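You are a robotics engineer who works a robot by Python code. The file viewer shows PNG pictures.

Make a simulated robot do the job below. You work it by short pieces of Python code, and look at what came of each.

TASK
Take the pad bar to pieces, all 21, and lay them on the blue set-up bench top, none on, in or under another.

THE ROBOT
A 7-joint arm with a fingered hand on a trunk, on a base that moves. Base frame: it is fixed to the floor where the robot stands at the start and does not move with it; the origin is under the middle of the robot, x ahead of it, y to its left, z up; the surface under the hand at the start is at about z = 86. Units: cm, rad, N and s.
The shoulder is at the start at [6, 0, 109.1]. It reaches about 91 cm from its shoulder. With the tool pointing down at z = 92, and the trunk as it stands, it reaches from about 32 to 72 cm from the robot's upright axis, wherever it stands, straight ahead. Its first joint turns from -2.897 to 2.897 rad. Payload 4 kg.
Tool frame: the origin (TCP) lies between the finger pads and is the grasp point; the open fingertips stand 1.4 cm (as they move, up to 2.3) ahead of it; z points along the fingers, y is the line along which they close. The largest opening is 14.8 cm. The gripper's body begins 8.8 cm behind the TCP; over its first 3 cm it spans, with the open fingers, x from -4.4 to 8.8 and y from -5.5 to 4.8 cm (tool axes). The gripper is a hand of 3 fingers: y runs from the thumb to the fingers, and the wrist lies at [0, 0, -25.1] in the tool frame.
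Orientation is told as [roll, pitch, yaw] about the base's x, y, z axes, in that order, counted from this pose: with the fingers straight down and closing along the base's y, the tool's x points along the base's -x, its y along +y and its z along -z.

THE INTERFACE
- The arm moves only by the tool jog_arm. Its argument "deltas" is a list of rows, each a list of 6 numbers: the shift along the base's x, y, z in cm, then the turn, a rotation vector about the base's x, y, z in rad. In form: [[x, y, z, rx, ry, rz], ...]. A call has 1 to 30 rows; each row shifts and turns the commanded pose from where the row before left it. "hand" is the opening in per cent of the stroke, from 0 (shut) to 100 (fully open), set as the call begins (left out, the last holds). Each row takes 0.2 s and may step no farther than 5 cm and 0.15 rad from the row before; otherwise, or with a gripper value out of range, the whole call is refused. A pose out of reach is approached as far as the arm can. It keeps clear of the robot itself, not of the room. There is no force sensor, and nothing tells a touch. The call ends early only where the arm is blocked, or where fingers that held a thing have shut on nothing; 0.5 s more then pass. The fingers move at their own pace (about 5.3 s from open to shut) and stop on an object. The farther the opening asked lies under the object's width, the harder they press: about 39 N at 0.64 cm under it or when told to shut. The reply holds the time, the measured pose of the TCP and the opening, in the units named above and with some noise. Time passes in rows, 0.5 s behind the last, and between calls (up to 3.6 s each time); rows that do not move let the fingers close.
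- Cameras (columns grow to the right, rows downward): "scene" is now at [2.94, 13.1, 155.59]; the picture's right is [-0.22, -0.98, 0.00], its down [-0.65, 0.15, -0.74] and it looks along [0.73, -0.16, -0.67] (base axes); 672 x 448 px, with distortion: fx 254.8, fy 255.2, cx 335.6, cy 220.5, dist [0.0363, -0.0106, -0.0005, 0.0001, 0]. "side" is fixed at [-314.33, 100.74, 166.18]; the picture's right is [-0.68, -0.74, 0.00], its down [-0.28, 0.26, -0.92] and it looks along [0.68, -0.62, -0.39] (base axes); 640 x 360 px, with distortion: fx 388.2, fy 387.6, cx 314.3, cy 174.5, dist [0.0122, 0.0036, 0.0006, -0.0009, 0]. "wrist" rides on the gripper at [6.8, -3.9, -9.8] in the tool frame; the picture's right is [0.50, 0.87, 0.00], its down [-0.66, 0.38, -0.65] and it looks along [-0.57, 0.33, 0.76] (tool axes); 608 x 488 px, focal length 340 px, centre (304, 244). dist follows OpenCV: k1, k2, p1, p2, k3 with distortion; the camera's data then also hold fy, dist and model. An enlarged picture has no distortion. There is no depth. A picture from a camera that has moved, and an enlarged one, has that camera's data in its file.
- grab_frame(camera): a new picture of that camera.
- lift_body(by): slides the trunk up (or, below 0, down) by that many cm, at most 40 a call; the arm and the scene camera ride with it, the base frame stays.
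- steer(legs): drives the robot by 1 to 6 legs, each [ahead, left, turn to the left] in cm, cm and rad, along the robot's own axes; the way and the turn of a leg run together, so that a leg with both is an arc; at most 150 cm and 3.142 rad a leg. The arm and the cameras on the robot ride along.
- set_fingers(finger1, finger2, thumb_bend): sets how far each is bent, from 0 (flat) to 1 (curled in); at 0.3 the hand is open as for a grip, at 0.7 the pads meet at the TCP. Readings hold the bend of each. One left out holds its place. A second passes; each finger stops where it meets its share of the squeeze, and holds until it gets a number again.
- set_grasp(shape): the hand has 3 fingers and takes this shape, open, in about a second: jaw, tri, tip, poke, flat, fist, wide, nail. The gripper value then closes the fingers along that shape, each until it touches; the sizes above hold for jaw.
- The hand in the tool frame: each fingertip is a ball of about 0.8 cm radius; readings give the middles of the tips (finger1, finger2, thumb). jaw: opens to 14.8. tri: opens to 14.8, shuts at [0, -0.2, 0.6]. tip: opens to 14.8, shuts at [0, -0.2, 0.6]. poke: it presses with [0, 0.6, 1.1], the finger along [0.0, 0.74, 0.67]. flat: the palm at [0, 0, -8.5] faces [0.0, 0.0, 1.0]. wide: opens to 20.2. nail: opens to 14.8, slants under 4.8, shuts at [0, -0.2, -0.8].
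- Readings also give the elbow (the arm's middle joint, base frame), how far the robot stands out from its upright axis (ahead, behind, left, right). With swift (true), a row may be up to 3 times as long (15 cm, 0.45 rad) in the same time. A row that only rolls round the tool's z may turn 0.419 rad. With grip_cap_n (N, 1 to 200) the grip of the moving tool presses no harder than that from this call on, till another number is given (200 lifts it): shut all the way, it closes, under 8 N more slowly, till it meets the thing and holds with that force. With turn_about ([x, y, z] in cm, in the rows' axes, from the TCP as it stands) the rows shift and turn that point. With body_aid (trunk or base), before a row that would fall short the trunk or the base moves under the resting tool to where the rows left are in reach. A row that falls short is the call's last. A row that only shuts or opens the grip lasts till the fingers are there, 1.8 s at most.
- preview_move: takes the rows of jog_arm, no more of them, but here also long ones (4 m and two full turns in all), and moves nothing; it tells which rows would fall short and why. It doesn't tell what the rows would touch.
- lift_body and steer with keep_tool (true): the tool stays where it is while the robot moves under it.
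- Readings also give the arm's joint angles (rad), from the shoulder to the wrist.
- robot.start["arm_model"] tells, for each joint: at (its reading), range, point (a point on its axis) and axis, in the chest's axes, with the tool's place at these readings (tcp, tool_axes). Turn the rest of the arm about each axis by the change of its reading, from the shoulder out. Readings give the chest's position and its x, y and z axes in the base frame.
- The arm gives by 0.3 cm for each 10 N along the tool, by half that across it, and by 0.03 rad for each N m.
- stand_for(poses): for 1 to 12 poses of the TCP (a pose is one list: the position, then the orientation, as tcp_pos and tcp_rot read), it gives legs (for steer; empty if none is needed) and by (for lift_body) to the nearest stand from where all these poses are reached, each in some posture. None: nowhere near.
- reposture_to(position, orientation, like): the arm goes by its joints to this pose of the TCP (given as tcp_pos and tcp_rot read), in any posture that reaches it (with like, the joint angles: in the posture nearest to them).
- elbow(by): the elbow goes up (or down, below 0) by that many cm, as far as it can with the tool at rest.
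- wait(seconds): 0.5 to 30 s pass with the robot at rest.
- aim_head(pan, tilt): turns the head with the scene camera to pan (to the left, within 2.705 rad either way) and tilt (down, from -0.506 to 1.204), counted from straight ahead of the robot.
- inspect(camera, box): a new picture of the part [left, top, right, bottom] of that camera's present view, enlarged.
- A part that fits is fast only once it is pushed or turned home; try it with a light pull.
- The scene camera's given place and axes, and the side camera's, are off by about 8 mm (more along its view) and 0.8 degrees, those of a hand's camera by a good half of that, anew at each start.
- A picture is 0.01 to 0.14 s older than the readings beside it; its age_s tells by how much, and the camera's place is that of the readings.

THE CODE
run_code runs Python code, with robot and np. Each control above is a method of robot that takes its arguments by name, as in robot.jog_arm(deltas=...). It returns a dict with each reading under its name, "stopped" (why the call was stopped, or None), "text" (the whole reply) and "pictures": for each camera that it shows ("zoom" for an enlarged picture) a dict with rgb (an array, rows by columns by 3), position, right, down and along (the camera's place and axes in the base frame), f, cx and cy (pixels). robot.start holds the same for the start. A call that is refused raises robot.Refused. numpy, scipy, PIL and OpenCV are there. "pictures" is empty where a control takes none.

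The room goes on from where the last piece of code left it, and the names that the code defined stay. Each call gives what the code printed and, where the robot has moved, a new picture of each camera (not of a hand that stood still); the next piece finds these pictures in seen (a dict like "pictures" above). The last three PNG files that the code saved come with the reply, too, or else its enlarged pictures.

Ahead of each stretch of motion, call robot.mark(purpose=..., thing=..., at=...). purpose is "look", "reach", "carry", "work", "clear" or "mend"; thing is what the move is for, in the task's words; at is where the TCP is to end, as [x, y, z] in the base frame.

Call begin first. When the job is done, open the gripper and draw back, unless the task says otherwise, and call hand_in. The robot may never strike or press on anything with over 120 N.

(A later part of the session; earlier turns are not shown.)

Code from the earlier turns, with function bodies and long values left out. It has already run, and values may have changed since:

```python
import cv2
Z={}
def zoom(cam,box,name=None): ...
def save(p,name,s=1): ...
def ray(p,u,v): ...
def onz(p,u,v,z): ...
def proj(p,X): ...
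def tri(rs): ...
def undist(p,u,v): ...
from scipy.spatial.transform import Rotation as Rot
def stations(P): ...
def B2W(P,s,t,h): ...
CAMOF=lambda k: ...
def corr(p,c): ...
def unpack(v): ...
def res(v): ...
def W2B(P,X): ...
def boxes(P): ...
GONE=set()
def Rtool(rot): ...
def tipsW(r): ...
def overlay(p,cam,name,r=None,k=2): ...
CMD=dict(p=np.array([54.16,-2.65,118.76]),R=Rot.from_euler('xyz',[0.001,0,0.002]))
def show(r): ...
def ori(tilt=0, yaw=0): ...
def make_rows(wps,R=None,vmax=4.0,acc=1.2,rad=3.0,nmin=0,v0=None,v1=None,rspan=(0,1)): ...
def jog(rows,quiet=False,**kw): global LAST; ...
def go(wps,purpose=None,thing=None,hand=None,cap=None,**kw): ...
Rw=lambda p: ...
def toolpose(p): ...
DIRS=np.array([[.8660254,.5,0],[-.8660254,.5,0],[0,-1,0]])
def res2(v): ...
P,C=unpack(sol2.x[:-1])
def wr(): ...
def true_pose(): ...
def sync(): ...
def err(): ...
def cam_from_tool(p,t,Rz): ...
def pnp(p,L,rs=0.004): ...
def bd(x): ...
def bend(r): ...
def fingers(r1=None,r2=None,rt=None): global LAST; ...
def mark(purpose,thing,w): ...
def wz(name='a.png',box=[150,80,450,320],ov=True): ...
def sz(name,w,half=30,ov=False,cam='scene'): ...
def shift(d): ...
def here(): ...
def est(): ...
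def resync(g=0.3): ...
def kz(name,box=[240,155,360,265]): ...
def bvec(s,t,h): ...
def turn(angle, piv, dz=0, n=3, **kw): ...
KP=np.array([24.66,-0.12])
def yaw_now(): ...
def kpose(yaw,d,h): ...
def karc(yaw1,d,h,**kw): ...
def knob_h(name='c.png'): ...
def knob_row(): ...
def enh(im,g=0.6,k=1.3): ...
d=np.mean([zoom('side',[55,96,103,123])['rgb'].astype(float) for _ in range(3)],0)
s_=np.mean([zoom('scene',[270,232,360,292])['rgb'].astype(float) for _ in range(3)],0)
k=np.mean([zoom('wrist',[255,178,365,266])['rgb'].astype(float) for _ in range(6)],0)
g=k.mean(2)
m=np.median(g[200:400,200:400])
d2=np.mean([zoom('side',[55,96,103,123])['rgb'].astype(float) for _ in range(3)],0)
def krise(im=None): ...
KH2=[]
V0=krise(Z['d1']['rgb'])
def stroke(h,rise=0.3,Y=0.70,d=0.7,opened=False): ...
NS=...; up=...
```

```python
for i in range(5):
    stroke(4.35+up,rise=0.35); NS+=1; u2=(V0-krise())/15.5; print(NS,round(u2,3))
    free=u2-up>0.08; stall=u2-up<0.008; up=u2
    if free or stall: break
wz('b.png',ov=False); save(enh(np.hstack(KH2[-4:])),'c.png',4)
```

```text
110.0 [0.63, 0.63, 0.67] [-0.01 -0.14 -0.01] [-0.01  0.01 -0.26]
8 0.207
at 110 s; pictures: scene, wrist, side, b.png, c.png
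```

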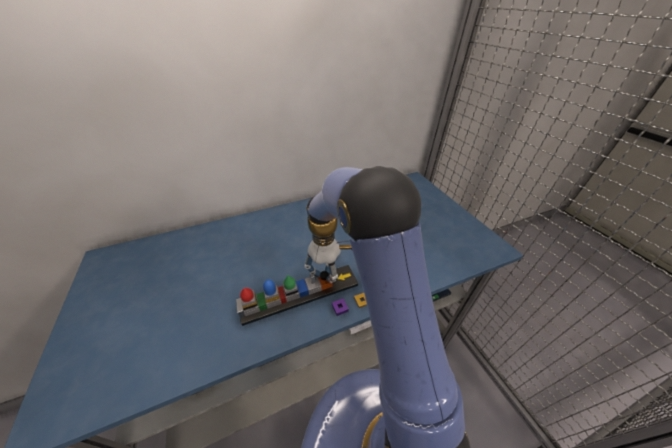

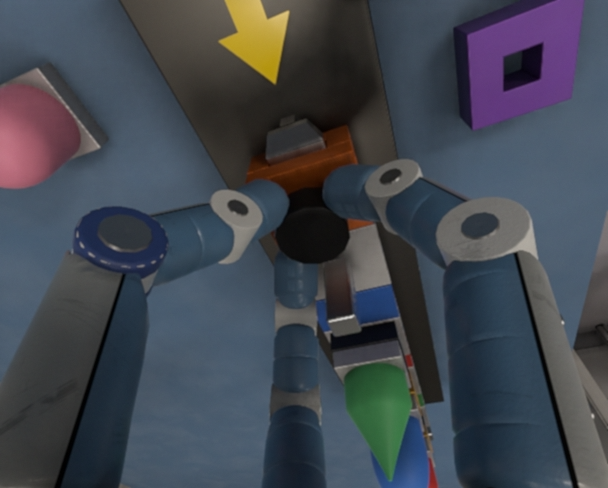

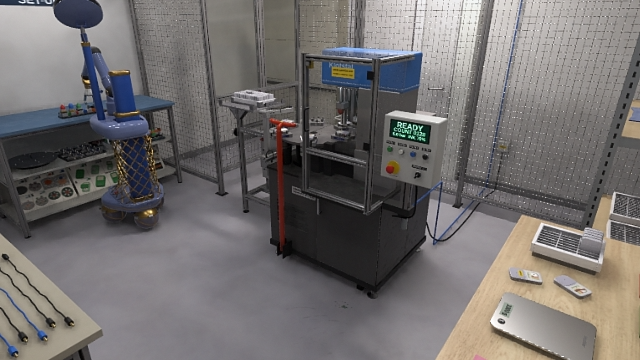

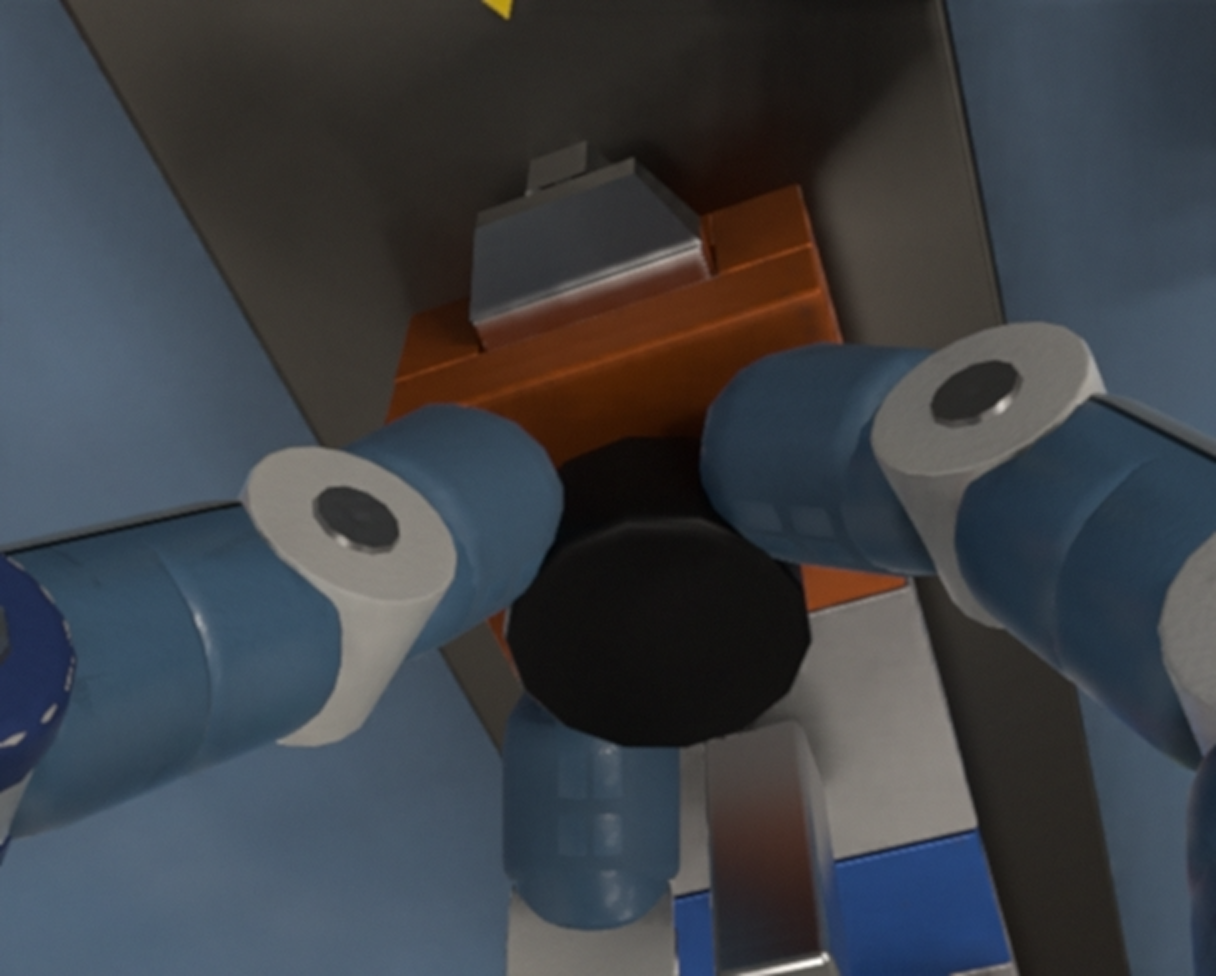

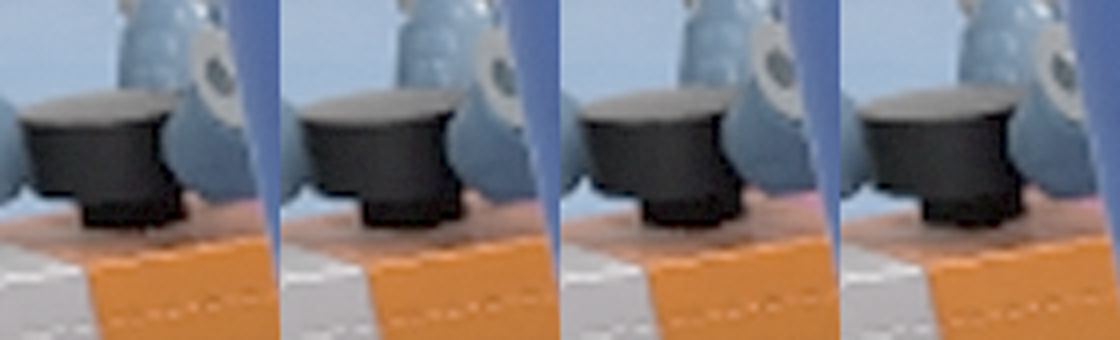

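```python
def kcen(im):
    g=np.clip(45-np.asarray(im,float)[:,:,0],0,33)[:,6:38]; return (g.sum(1)*np.arange(len(g))).sum()/g.sum()
print([round(float((kcen(KH2[0])-kcen(k))/15.5+0.115),3) for k in KH2])
```

```text
[0.115, 0.178, 0.203, 0.223, 0.231]
at 110 s; pictures: none, as the robot has not moved
```

```python
for i in range(2):
    stroke(4.35+up,rise=0.35); NS+=1; u2=(V0-krise())/15.5; print(NS,round(u2,3))
    free=u2-up>0.09; stall=u2-up<0.008; up=u2
    if free or stall: break
print([round(float((kcen(KH2[0])-kcen(k))/15.5+0.115),3) for k in KH2])
wz('b.png',ov=False); save(enh(np.hstack(KH2[-4:])),'c.png',4)
```

```text
118.6 [0.63, 0.63, 0.67] [ 0.02 -0.07 -0.04] [ 0.09  0.01 -0.36]
9 0.242
127.1 [0.63, 0.62, 0.67] [-0.17 -0.04 -0.02] [ 0.07  0.03 -0.26]
10 0.251
[0.115, 0.178, 0.203, 0.223, 0.231, 0.25, 0.272]
at 127 s; pictures: scene, wrist, side, b.png, c.png
```

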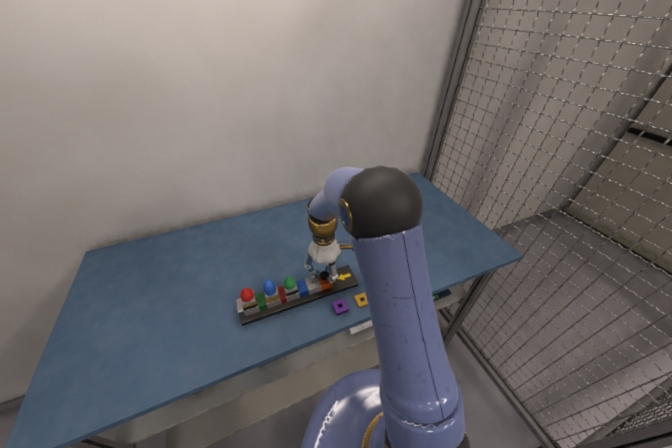

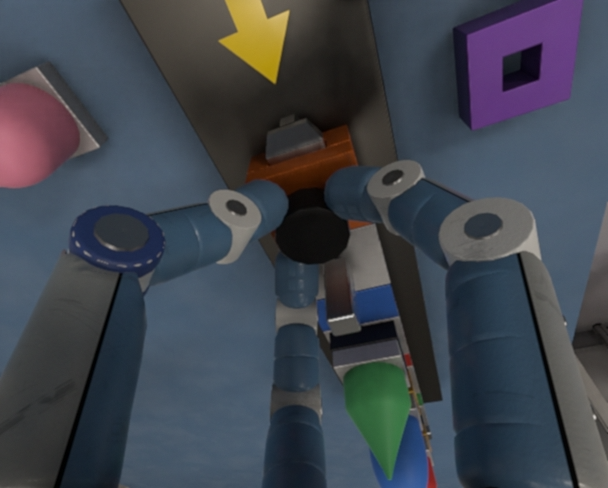

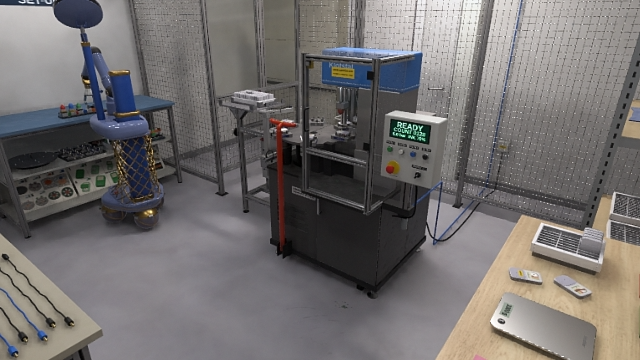

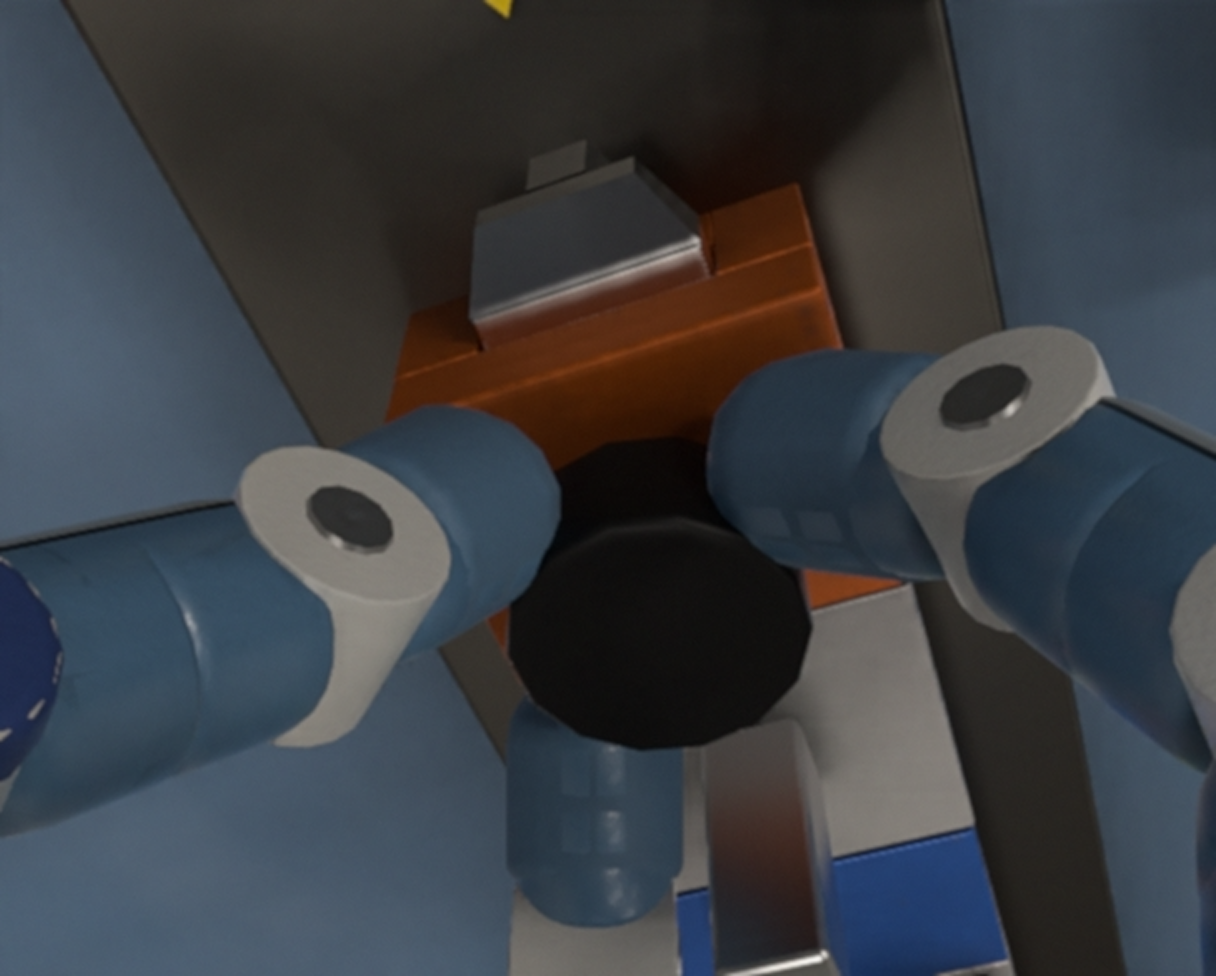

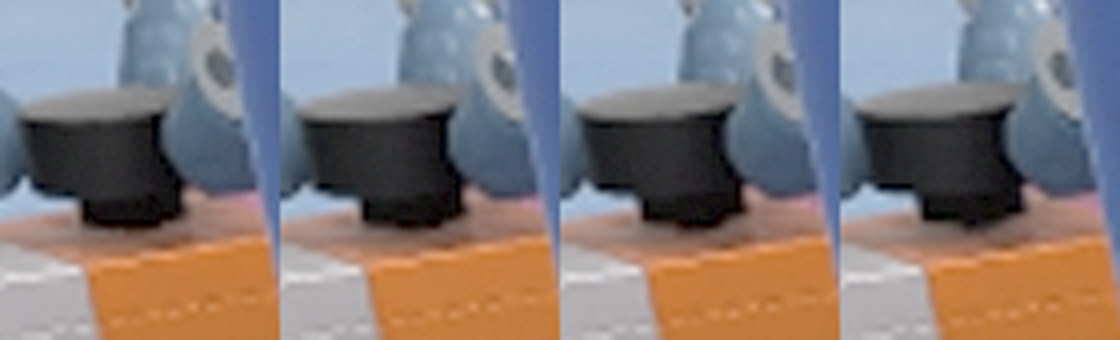

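```python
def arc_rows(yaw1,d,h):
    y0=yaw_now(); n=int(np.ceil(abs(yaw1-y0)/0.149))+1
    w=np.ones(n); w[0]=w[-1]=0.5; u=np.r_[0,np.cumsum(w)]/w.sum()
    h0=here()[2]; e0=CMD['p']-kpose(y0,d,h0)
    X=np.array([kpose(y0+(yaw1-y0)*k,d,h0+(h-h0)*k)+e0*(1-k) for k in u])
    return np.c_[np.diff(X,axis=0),np.zeros((n,2)),np.diff(u)*(yaw1-y0)]
def stroke(h,rise=0.35,Y=0.73,d=0.78):
    mark('work','thumb screw',(KP[0]+0.5,KP[1]+0.5,h+rise))
    R=arc_rows(-Y,d,here()[2]); pre=np.zeros((2,6)); pre[:,2]=(h-here()[2])/2
    jog(np.vstack([pre,R]),hand=28,quiet=True); e0=est()-here()
    r=jog(np.vstack([np.zeros((1,6)),arc_rows(Y,d,h+rise)]),hand=0,grip_cap_n=10,quiet=True); print(r['clock'],r['bend'],e0,est()-here())
for i in range(4):
    stroke(4.35+up); NS+=1; u2=(V0-krise())/15.5; print(NS,round(u2,3))
    free=u2-up>0.09; up=u2
    if free: break
print([round(float((kcen(KH2[0])-kcen(k))/15.5+0.115),3) for k in KH2])
wz('b.png',ov=False); save(enh(np.hstack(KH2[-4:])),'c.png',4)
```

```text
134.4 [0.63, 0.63, 0.67] [ 0.02  0.01 -0.15] [-0.03 -0.1  -0.57]
11 0.288
141.8 [0.64, 0.62, 0.67] [-0.13 -0.09 -0.14] [ 0.05 -0.09 -0.26]
12 0.305
149.1 [0.63, 0.63, 0.67] [ 0.05  0.07 -0.08] [-0.05 -0.01 -0.36]
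13 0.327
156.0 [0.63, 0.63, 0.67] [ 0.14 -0.15 -0.1 ] [ 0.05  0.07 -0.37]
14 0.34
[0.115, 0.178, 0.203, 0.223, 0.231, 0.25, 0.272, 0.291, 0.314, 0.327, 0.358]
at 156 s; pictures: scene, wrist, side, b.png, c.png
```

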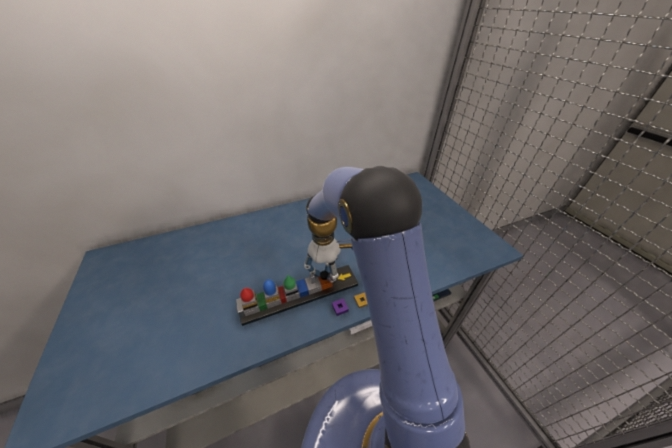

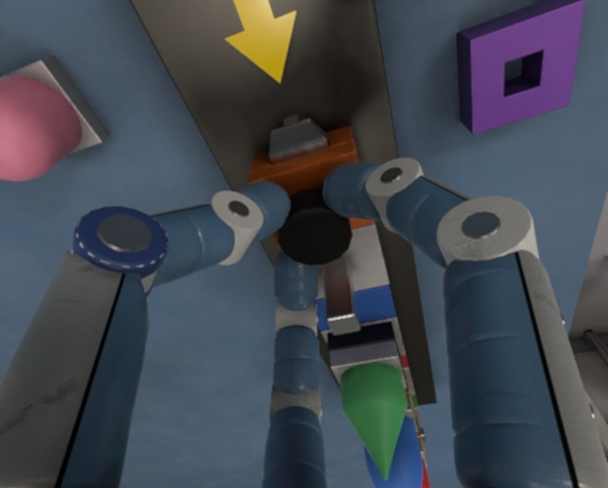

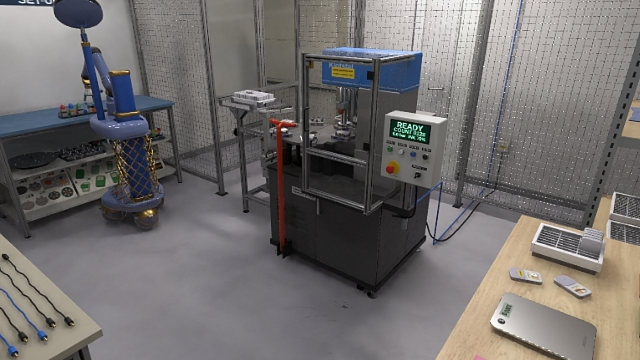

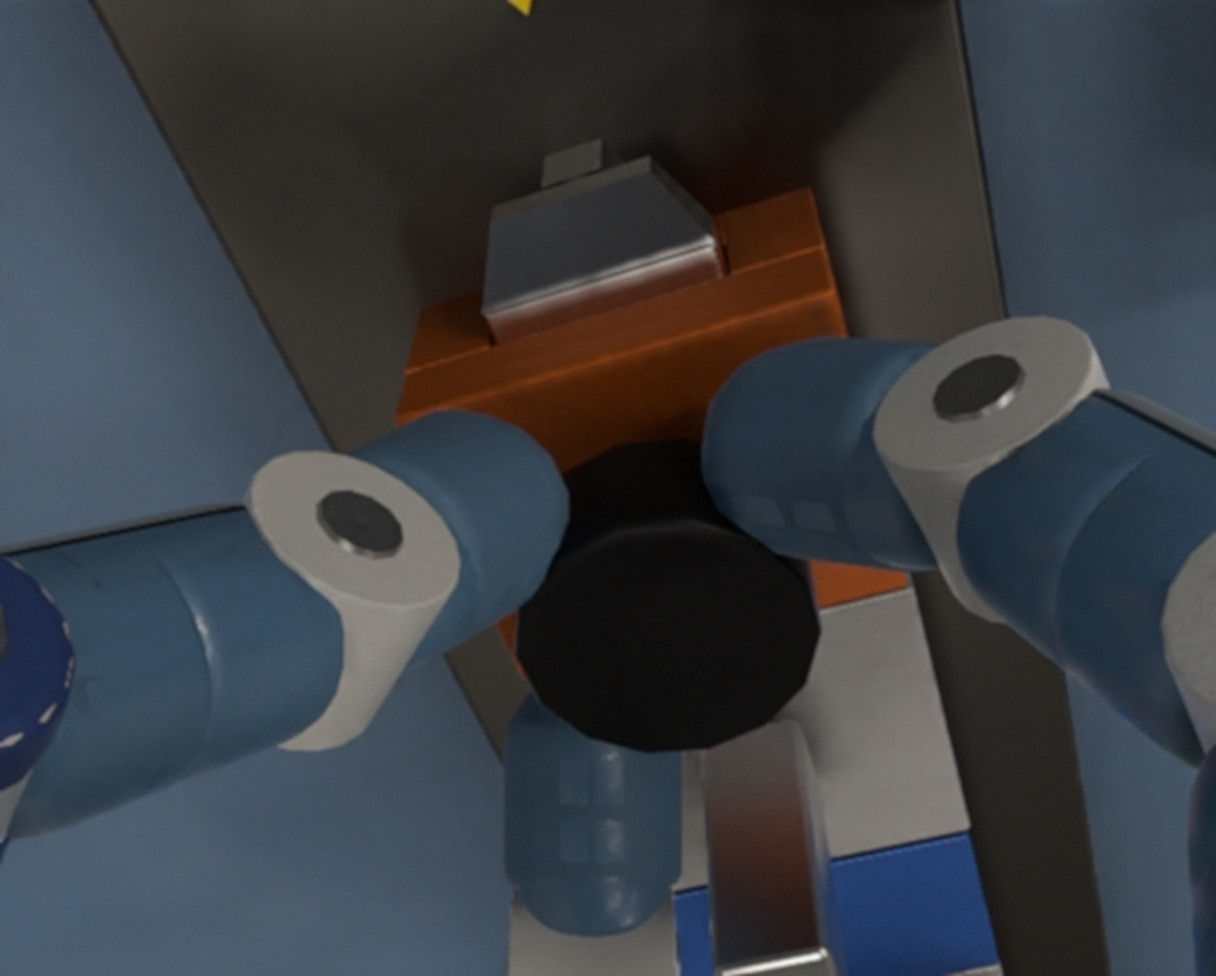

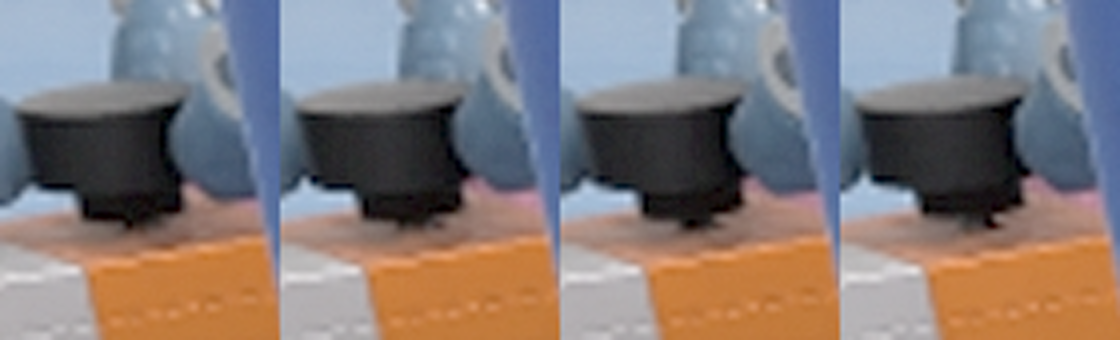

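```python
for i in range(6):
    stroke(4.35+up); NS+=1; u2=(V0-krise())/15.5; print(NS,round(u2,3))
    free=u2-up>0.09; up=u2
    if free: break
print([round(float((kcen(KH2[0])-kcen(k))/15.5+0.115),3) for k in KH2[-8:]])
wz('b.png',ov=False); save(enh(np.hstack(KH2[-4:])),'c.png',4)
```

```text
163.3 [0.63, 0.62, 0.67] [-0.34  0.14 -0.16] [ 0.23 -0.16 -0.41]
15 0.362
170.3 [0.63, 0.63, 0.67] [ 0.07  0.09 -0.16] [ 0.02 -0.1  -0.47]
16 0.407
177.5 [0.63, 0.63, 0.67] [-0.06 -0.01 -0.17] [ 0.11  0.03 -0.42]
17 0.424
184.8 [0.63, 0.63, 0.66] [-0.2   0.12 -0.25] [-0.06  0.02 -0.13]
18 0.852
[0.291, 0.314, 0.327, 0.358, 0.367, 0.403, 0.408, 0.798]
at 185 s; pictures: scene, wrist, side, b.png, c.png
```

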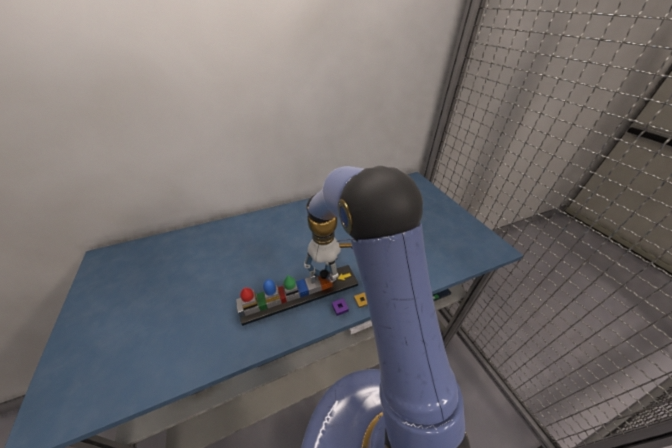

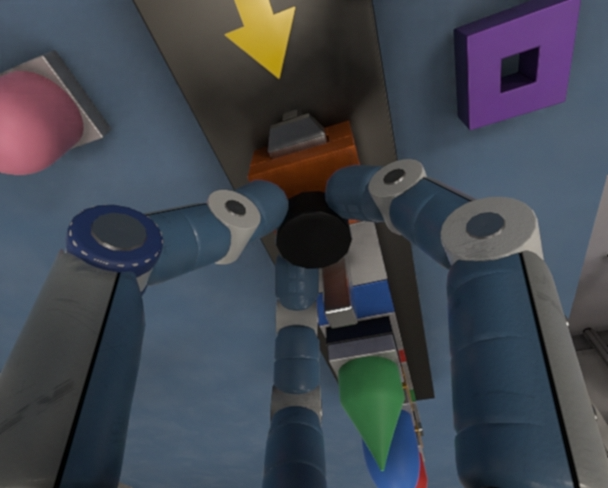

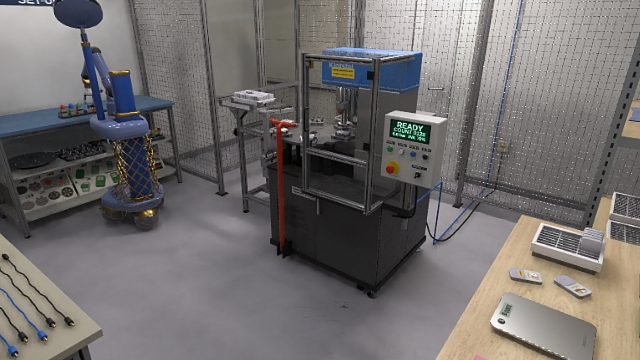

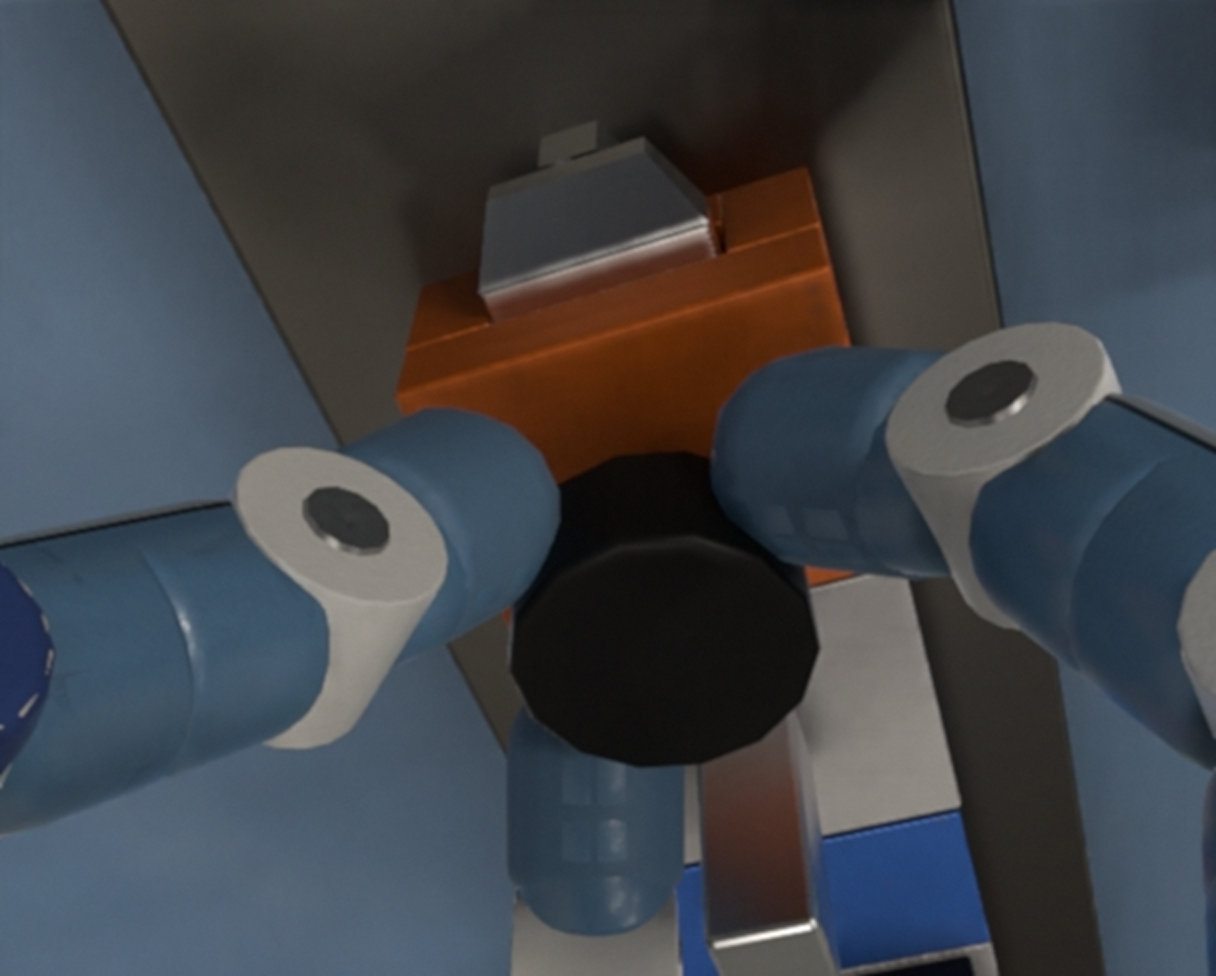

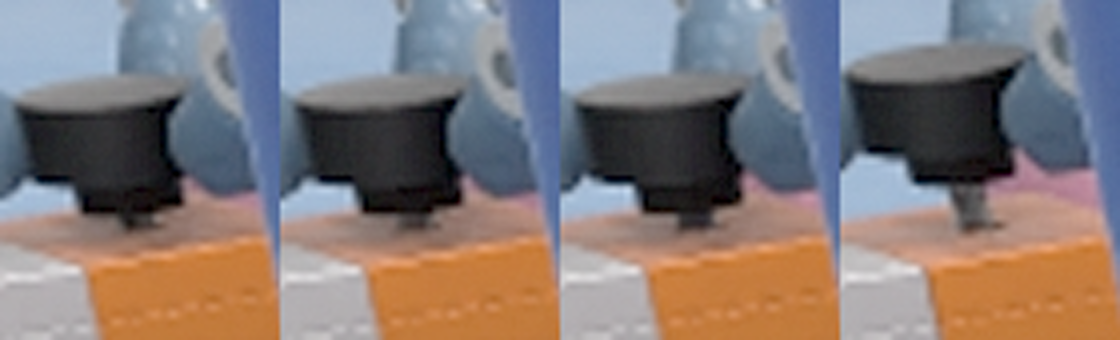

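```python
s,t,h=here()
r=go([(s+0.1,t,h+2.6)],'work','thumb screw',vmax=0.7,acc=0.25); resync()
wz('a.png',ov=False); sz('b.png',(23,0,5.5),16,cam='side'); sz('c.png',(24,0,4),24)
```

```text
t=187.2 stop=None tcpB=[25.34  0.16  7.65] cmdB=[25.34  0.4   7.72] rot=[-0.007, -0.002, 0.879] w=2.25 bend=[0.63, 0.63, 0.66]
   tips=[[1.97, 0.96, 0.55], [-1.89, 1.1, 0.54], [-0.01, -1.27, 0.43]] tipsB=[[25.94, -1.95, 7.09], [23.26, 0.84, 7.1], [26.28, 1.02, 7.23]] q=[-0.166, 0.435, -0.04, 1.831, 0.019, 0.871, -2.334]
    ["joints allow a turn about the tool's z of: [6.109, -1.571]"]
   est [25.28  0.29  7.58] off by [-0.06 -0.11 -0.15]
at 187 s; pictures: scene, wrist, side, a.png, b.png, c.png
```

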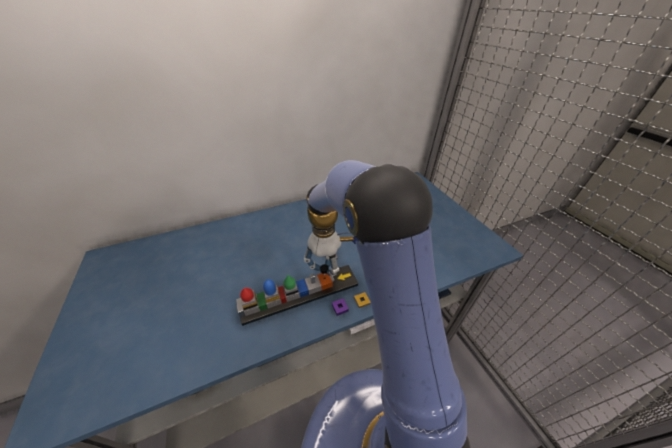

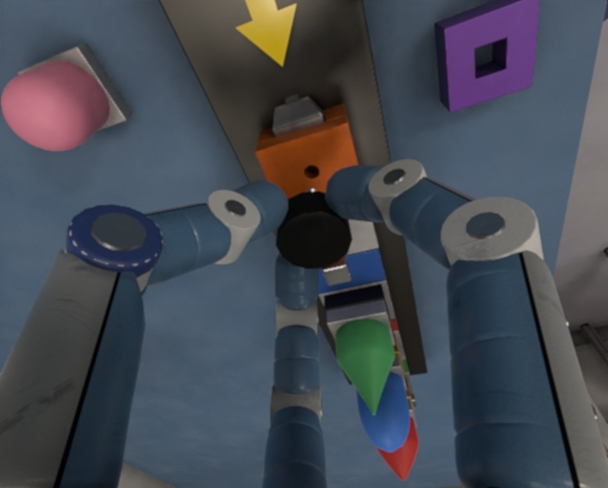

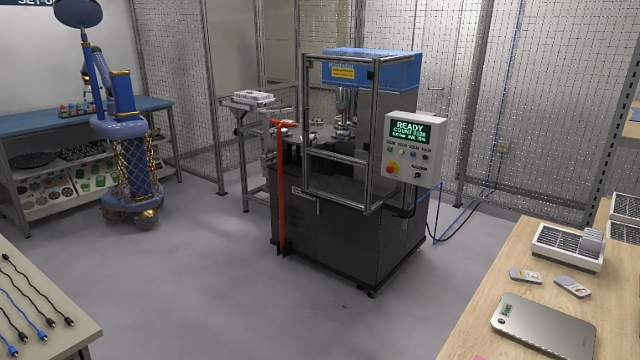

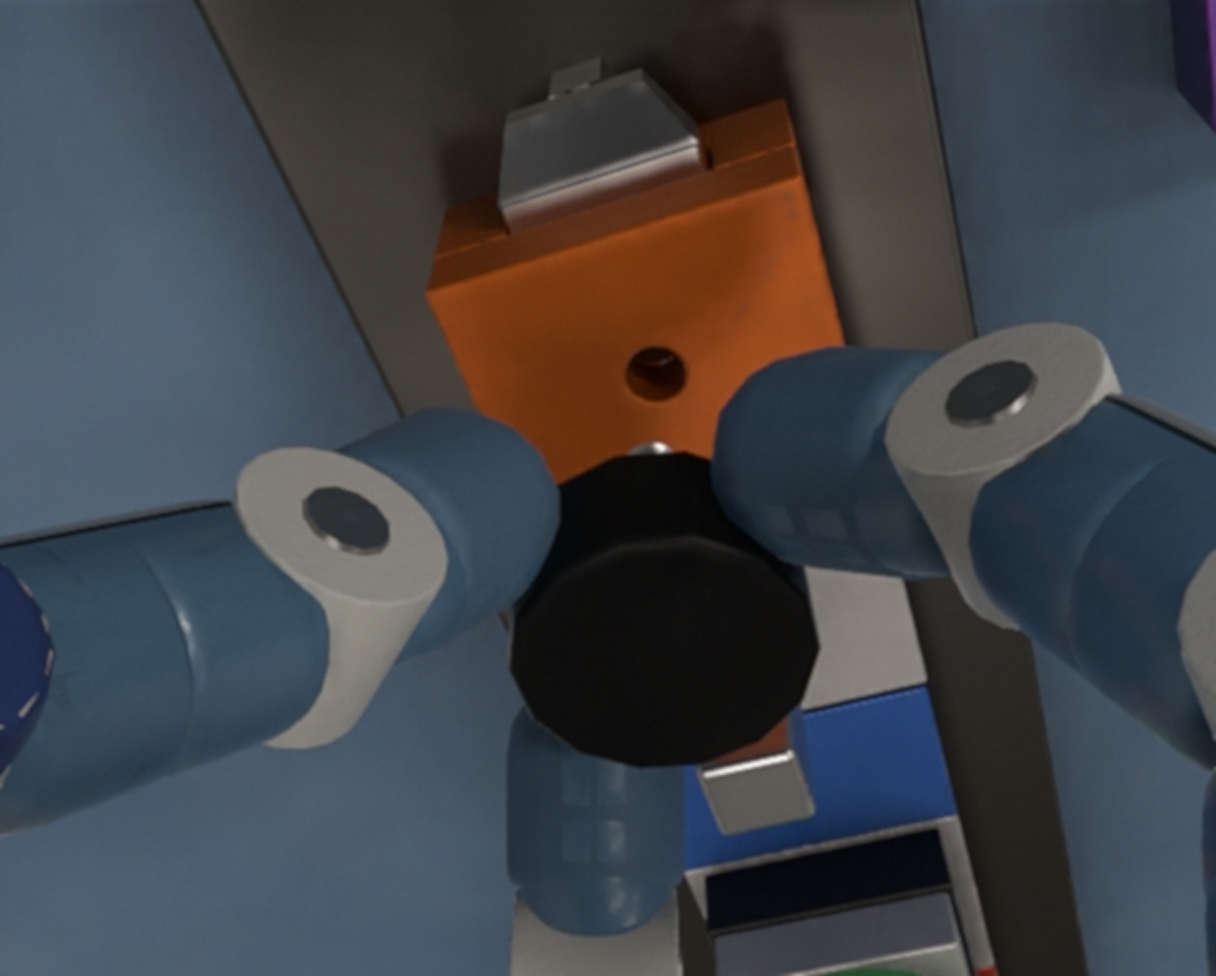

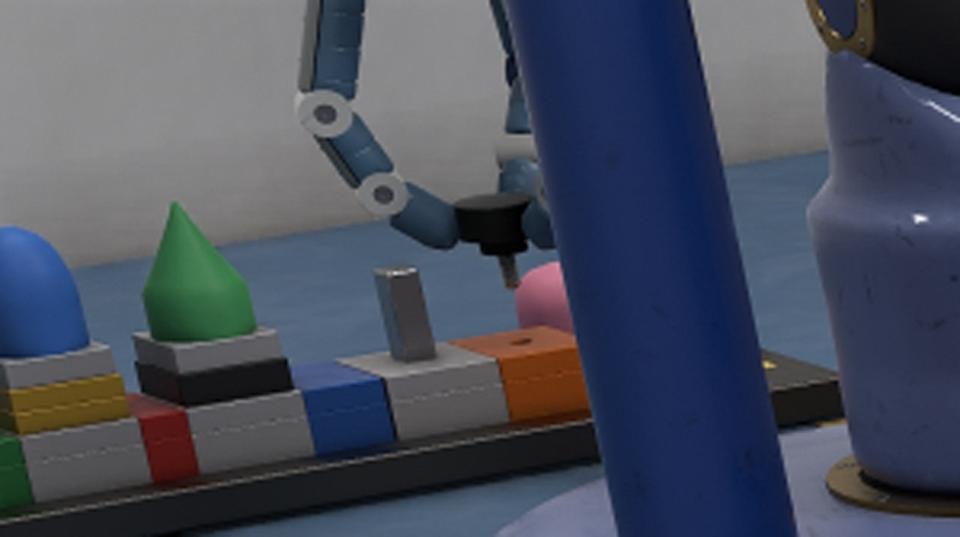

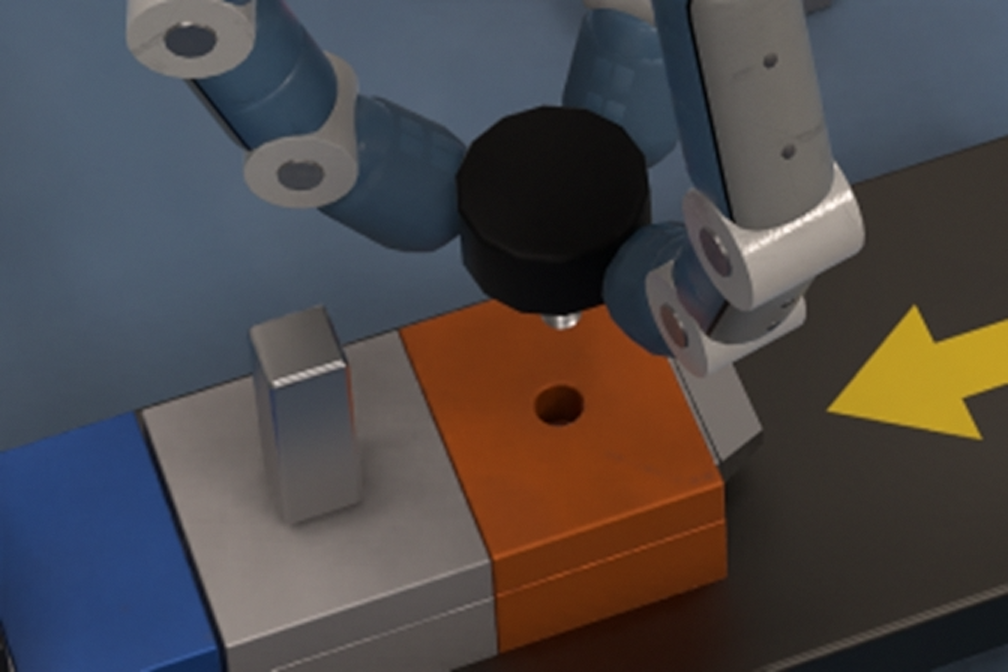

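```python
qs,qd=corr(Z['sl'],C['scene']),corr(Z['dl'],C['side'])
tip,e1=tri([ray(qs,561/1.5,315/1.5),ray(qd,512/1.5,288/1.5)]); top,e2=tri([ray(qs,552/1.5,181/1.5),ray(qd,496/1.5,203/1.5)])
print(W2B(P,tip),e1,W2B(P,top),e2)
T0=B2W(P,25.3,0.3,7.6); Rm=CMD['R'].as_matrix()@np.diag([-1,1,-1])
tipT,topT=Rm.T@(tip-T0),Rm.T@(top-T0); ax=(tipT-topT)/np.linalg.norm(tipT-topT); print(tipT,topT,ax)
for tl in (0.85,0.95,1.0,1.05):
    R=ori(tl,0.6).as_matrix()@np.diag([-1,1,-1]); a=R@ax; c=np.sqrt(1-a[2]**2)
    print(tl,'tip',(R@tipT)[2]-0.28*c,'rim',(R@(topT+1.3*ax))[2]-1.35*c,'ball',(R@(DIRS[0]*2.3+[0,0,.6]))[2]-.85,'ball open',(R@(DIRS[0]*2.9+[0,0,.6]))[2]-.85)
rows=make_rows([(28,1.5,9.5),(46,12,8),(46,12,1.1)],R=ori(0.97,0.6),rad=4,vmax=3,acc=1.0,v1=0.3,rspan=(0.1,0.85))
print(len(rows),robot.preview_move(deltas=rows.tolist())['text'])
```

```text
[24.79  0.06  4.43] [0.02, 0.02] [24.79 -0.01  7.64] [0.02, 0.02]
[-0.16  0.54  3.17] [-0.11  0.59 -0.04] [-0.02 -0.01  1.  ]
0.85 tip -2.715628330162453 rim -2.2869118298464084 ball -2.1099623534423255 ball open -2.3353464749844135
0.95 tip -2.518055478333665 rim -2.306039593644022 ball -2.13443768418611 ball open -2.378462335622922
1.0 tip -2.409701303242549 rim -2.3069685996451392 ball -2.141873016049965 ball open -2.3943143114923338
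1.05 tip -2.295324444394491 rim -2.30213290218792 ball -2.146079338168156 ball open -2.406306305846361
17 every row is in reach
fingertips at the last pose, as now bent (base frame): [[72.3, -5.0, 87.4], [75.1, -2.4, 87.3], [74.6, -4.6, 89.2]]
at 187 s; pictures: scene, wrist, side
```

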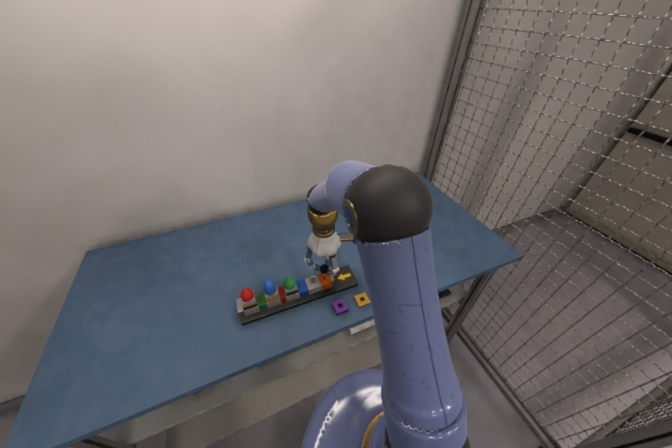

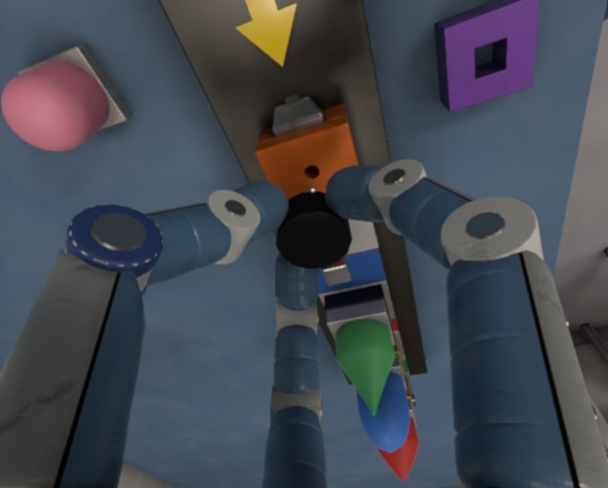

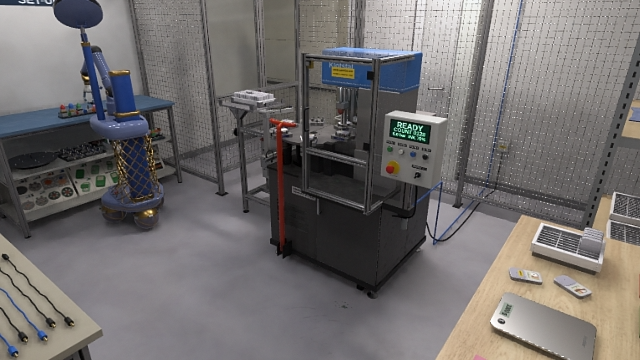

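```python
PLACED={'pink pad':(31,10.5,1.8,1.8,5.2),'purple':(26,-9.3,1.9,1.9,1.6),'yellow4':(33.5,-9.4,1.9,1.9,.8)}
HB=-1.45
def obstacles(skip=()):
    B={k:v for k,v in boxes(P).items() if k not in GONE}; s=stations(P)
    for i in (1,2,3,4):
        m=s[f'm{i}']
        if f'c{i}' in B: B[f'post{i}']=(m-.56,m+.56,-.56,.56,2.4,5.7)
        if f'pad{i}' in B: b=B[f'pad{i}']; B[f'pad{i}']=b[:5]+(b[5]+2.5,); B[f'padtop{i}']=(m-1.2,m+1.2,-1.2,1.2,b[5],b[5]+5)
    B['rail']=(0,27.7,-1.25,1.25,0,1.45)
    for k,(a,b,ha,hb,hh) in PLACED.items(): B[k]=(a-ha,a+ha,b-hb,b+hb,HB,HB+hh)
    return {k:v for k,v in B.items() if k not in skip}
def hand_spheres(rs):
    S=[]
    for d,r in zip(DIRS,rs):
        J=np.array([[r,.6,.88],[r+1.27+(3.95-r)*.2,-1.25,1.1],[6+(r-3.95)*.3,-4.35,1.4],[3.4,-9.5,1.2]])
        for a,b in zip(J,J[1:]):
            for u in np.linspace(0,1,4): j=a+(b-a)*u; S.append([*(d*j[0]+[0,0,j[1]]),j[2]])
    for a in range(6): S.append([2.7*np.cos(a*1.047+.52),2.7*np.sin(a*1.047+.52),-11,2.5])
    return np.array(S+[[7.6,-4.4,-11,2.5],[0,0,-18,4.5],[0,0,-25,5.5]])
def clearance(rows,rs,skip=(),n=3):
    S=hand_spheres(rs); O=obstacles(skip); best={k:99 for k in O}; p=CMD['p'].copy(); R=CMD['R']
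    for w in rows:
        for _ in range(3):
            p=p+w[:3]/3; R=Rot.from_rotvec(w[3:]/3)*R
            X=p+S[:,:3]@(R.as_matrix()@np.diag([-1,1,-1])).T; X=np.array([W2B(P,x) for x in X])
            for k,b in O.items():
                d=np.linalg.norm(np.maximum(0,np.maximum(np.array(b[0::2])-X,X-np.array(b[1::2]))),axis=1)-S[:,3]; best[k]=min(best[k],d.min())
    return sorted([(round(float(v),2),k) for k,v in best.items()])[:n]
wp=[(27.5,1,9.3),(47,12,8.5),(47,12,1.2)]; kw=dict(R=ori(0.92,0.73),rad=4,vmax=3,acc=1.0,v1=0.3,rspan=(0.1,0.85))
rows=make_rows(wp,**kw); c=clearance(rows,(2.3,2.3,1.4)); pv=robot.preview_move(deltas=rows.tolist())['text']; print(c,pv)
assert c[0][0]>0.3 and pv.startswith('every')
r=go(wp,'carry','thumb screw',**kw); print(est())
wz('a.png',ov=False); sz('b.png',(45,12,2),24,cam='side')
```

```text
[(1.61, 'post4'), (3.92, 'o'), (3.93, 'pink pad')] every row is in reach
fingertips at the last pose, as now bent (base frame): [[72.6, -6.2, 87.5], [75.0, -3.2, 87.4], [74.8, -5.5, 89.3]]
t=190.8 stop=None tcpB=[46.81 11.91  1.2 ] cmdB=[47.  12.   1.2] rot=[-0.925, -0.001, 0.883] w=2.14 bend=[0.63, 0.62, 0.67]
   tips=[[1.97, 0.96, 0.55], [-1.89, 1.1, 0.54], [-0.01, -1.27, 0.43]] tipsB=[[48.03, 10.35, 0.1], [45.37, 13.16, -0.0], [47.63, 12.66, 1.95]] q=[-0.709, 1.086, -0.974, 1.911, -0.286, -0.188, -1.784]
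    ["joints allow a turn about the tool's z of: [6.283, -2.793]"]
[46.92 11.94  1.04]
at 191 s; pictures: scene, wrist, side, a.png, b.png
```

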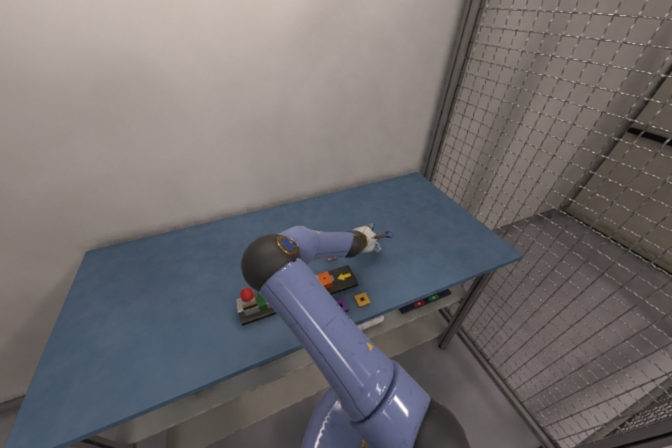

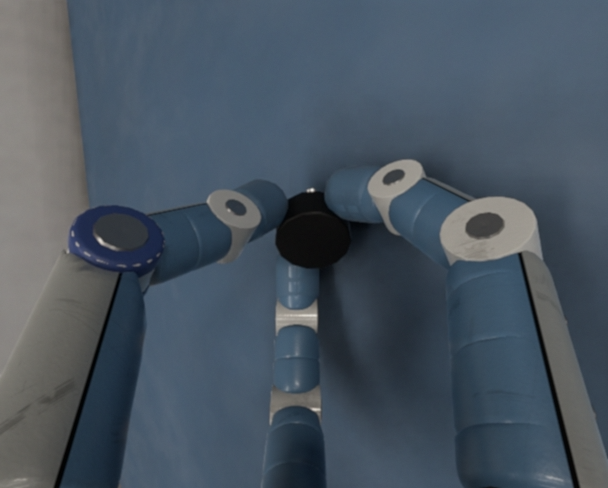

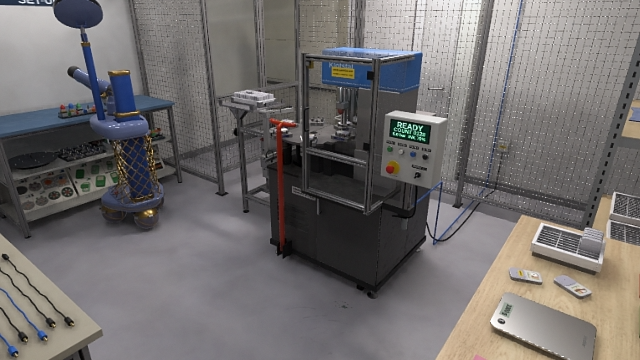

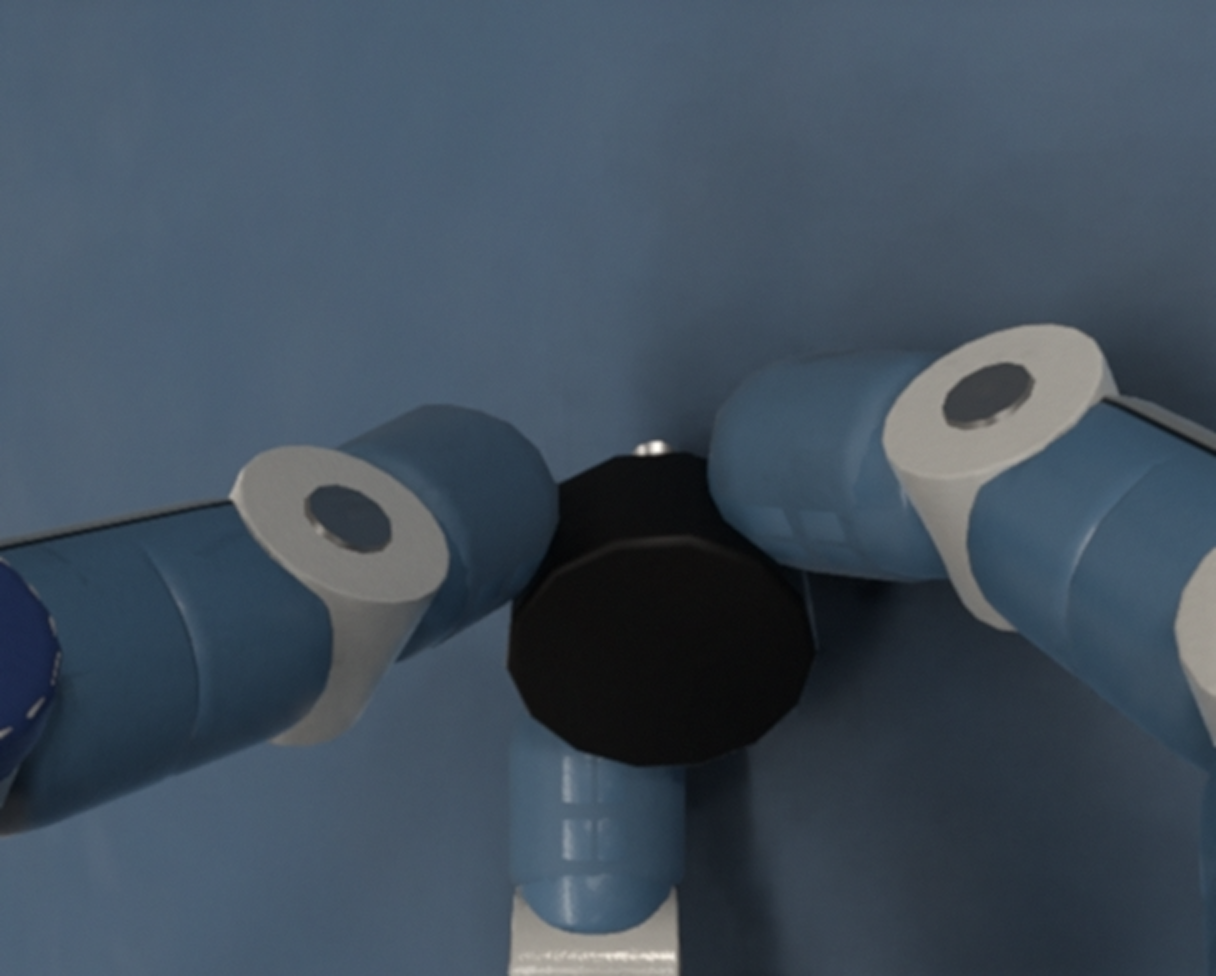

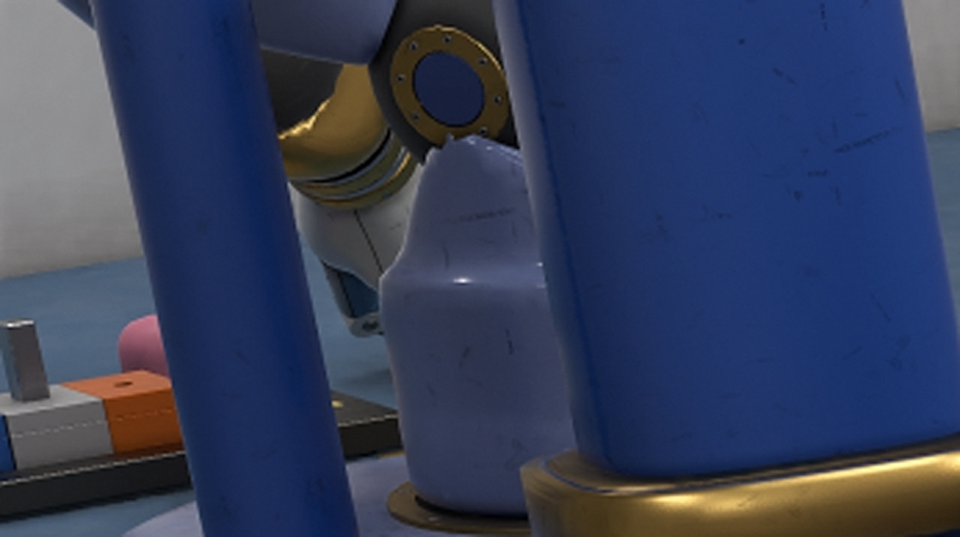

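```python
mark('clear','thumb screw',(45.5,10.6,5))
r=jog(np.zeros((1,6)),hand=28)
wz('a.png',ov=False)
```

```text
t=192.2 stop=None tcpB=[46.81 11.9   1.22] cmdB=[47.  12.   1.2] rot=[-0.925, -0.001, 0.883] w=4.33 bend=[0.58, 0.58, 0.59]
   tips=[[2.56, 1.59, 0.56], [-2.63, 1.49, 0.67], [0.0, -2.78, 0.6]] tipsB=[[48.15, 9.66, -0.39], [44.78, 13.61, -0.37], [48.41, 13.34, 3.08]] q=[-0.709, 1.086, -0.974, 1.911, -0.286, -0.188, -1.785]
    ["joints allow a turn about the tool's z of: [6.283, -2.793]"]
at 192 s; pictures: scene, wrist, side, a.png
```

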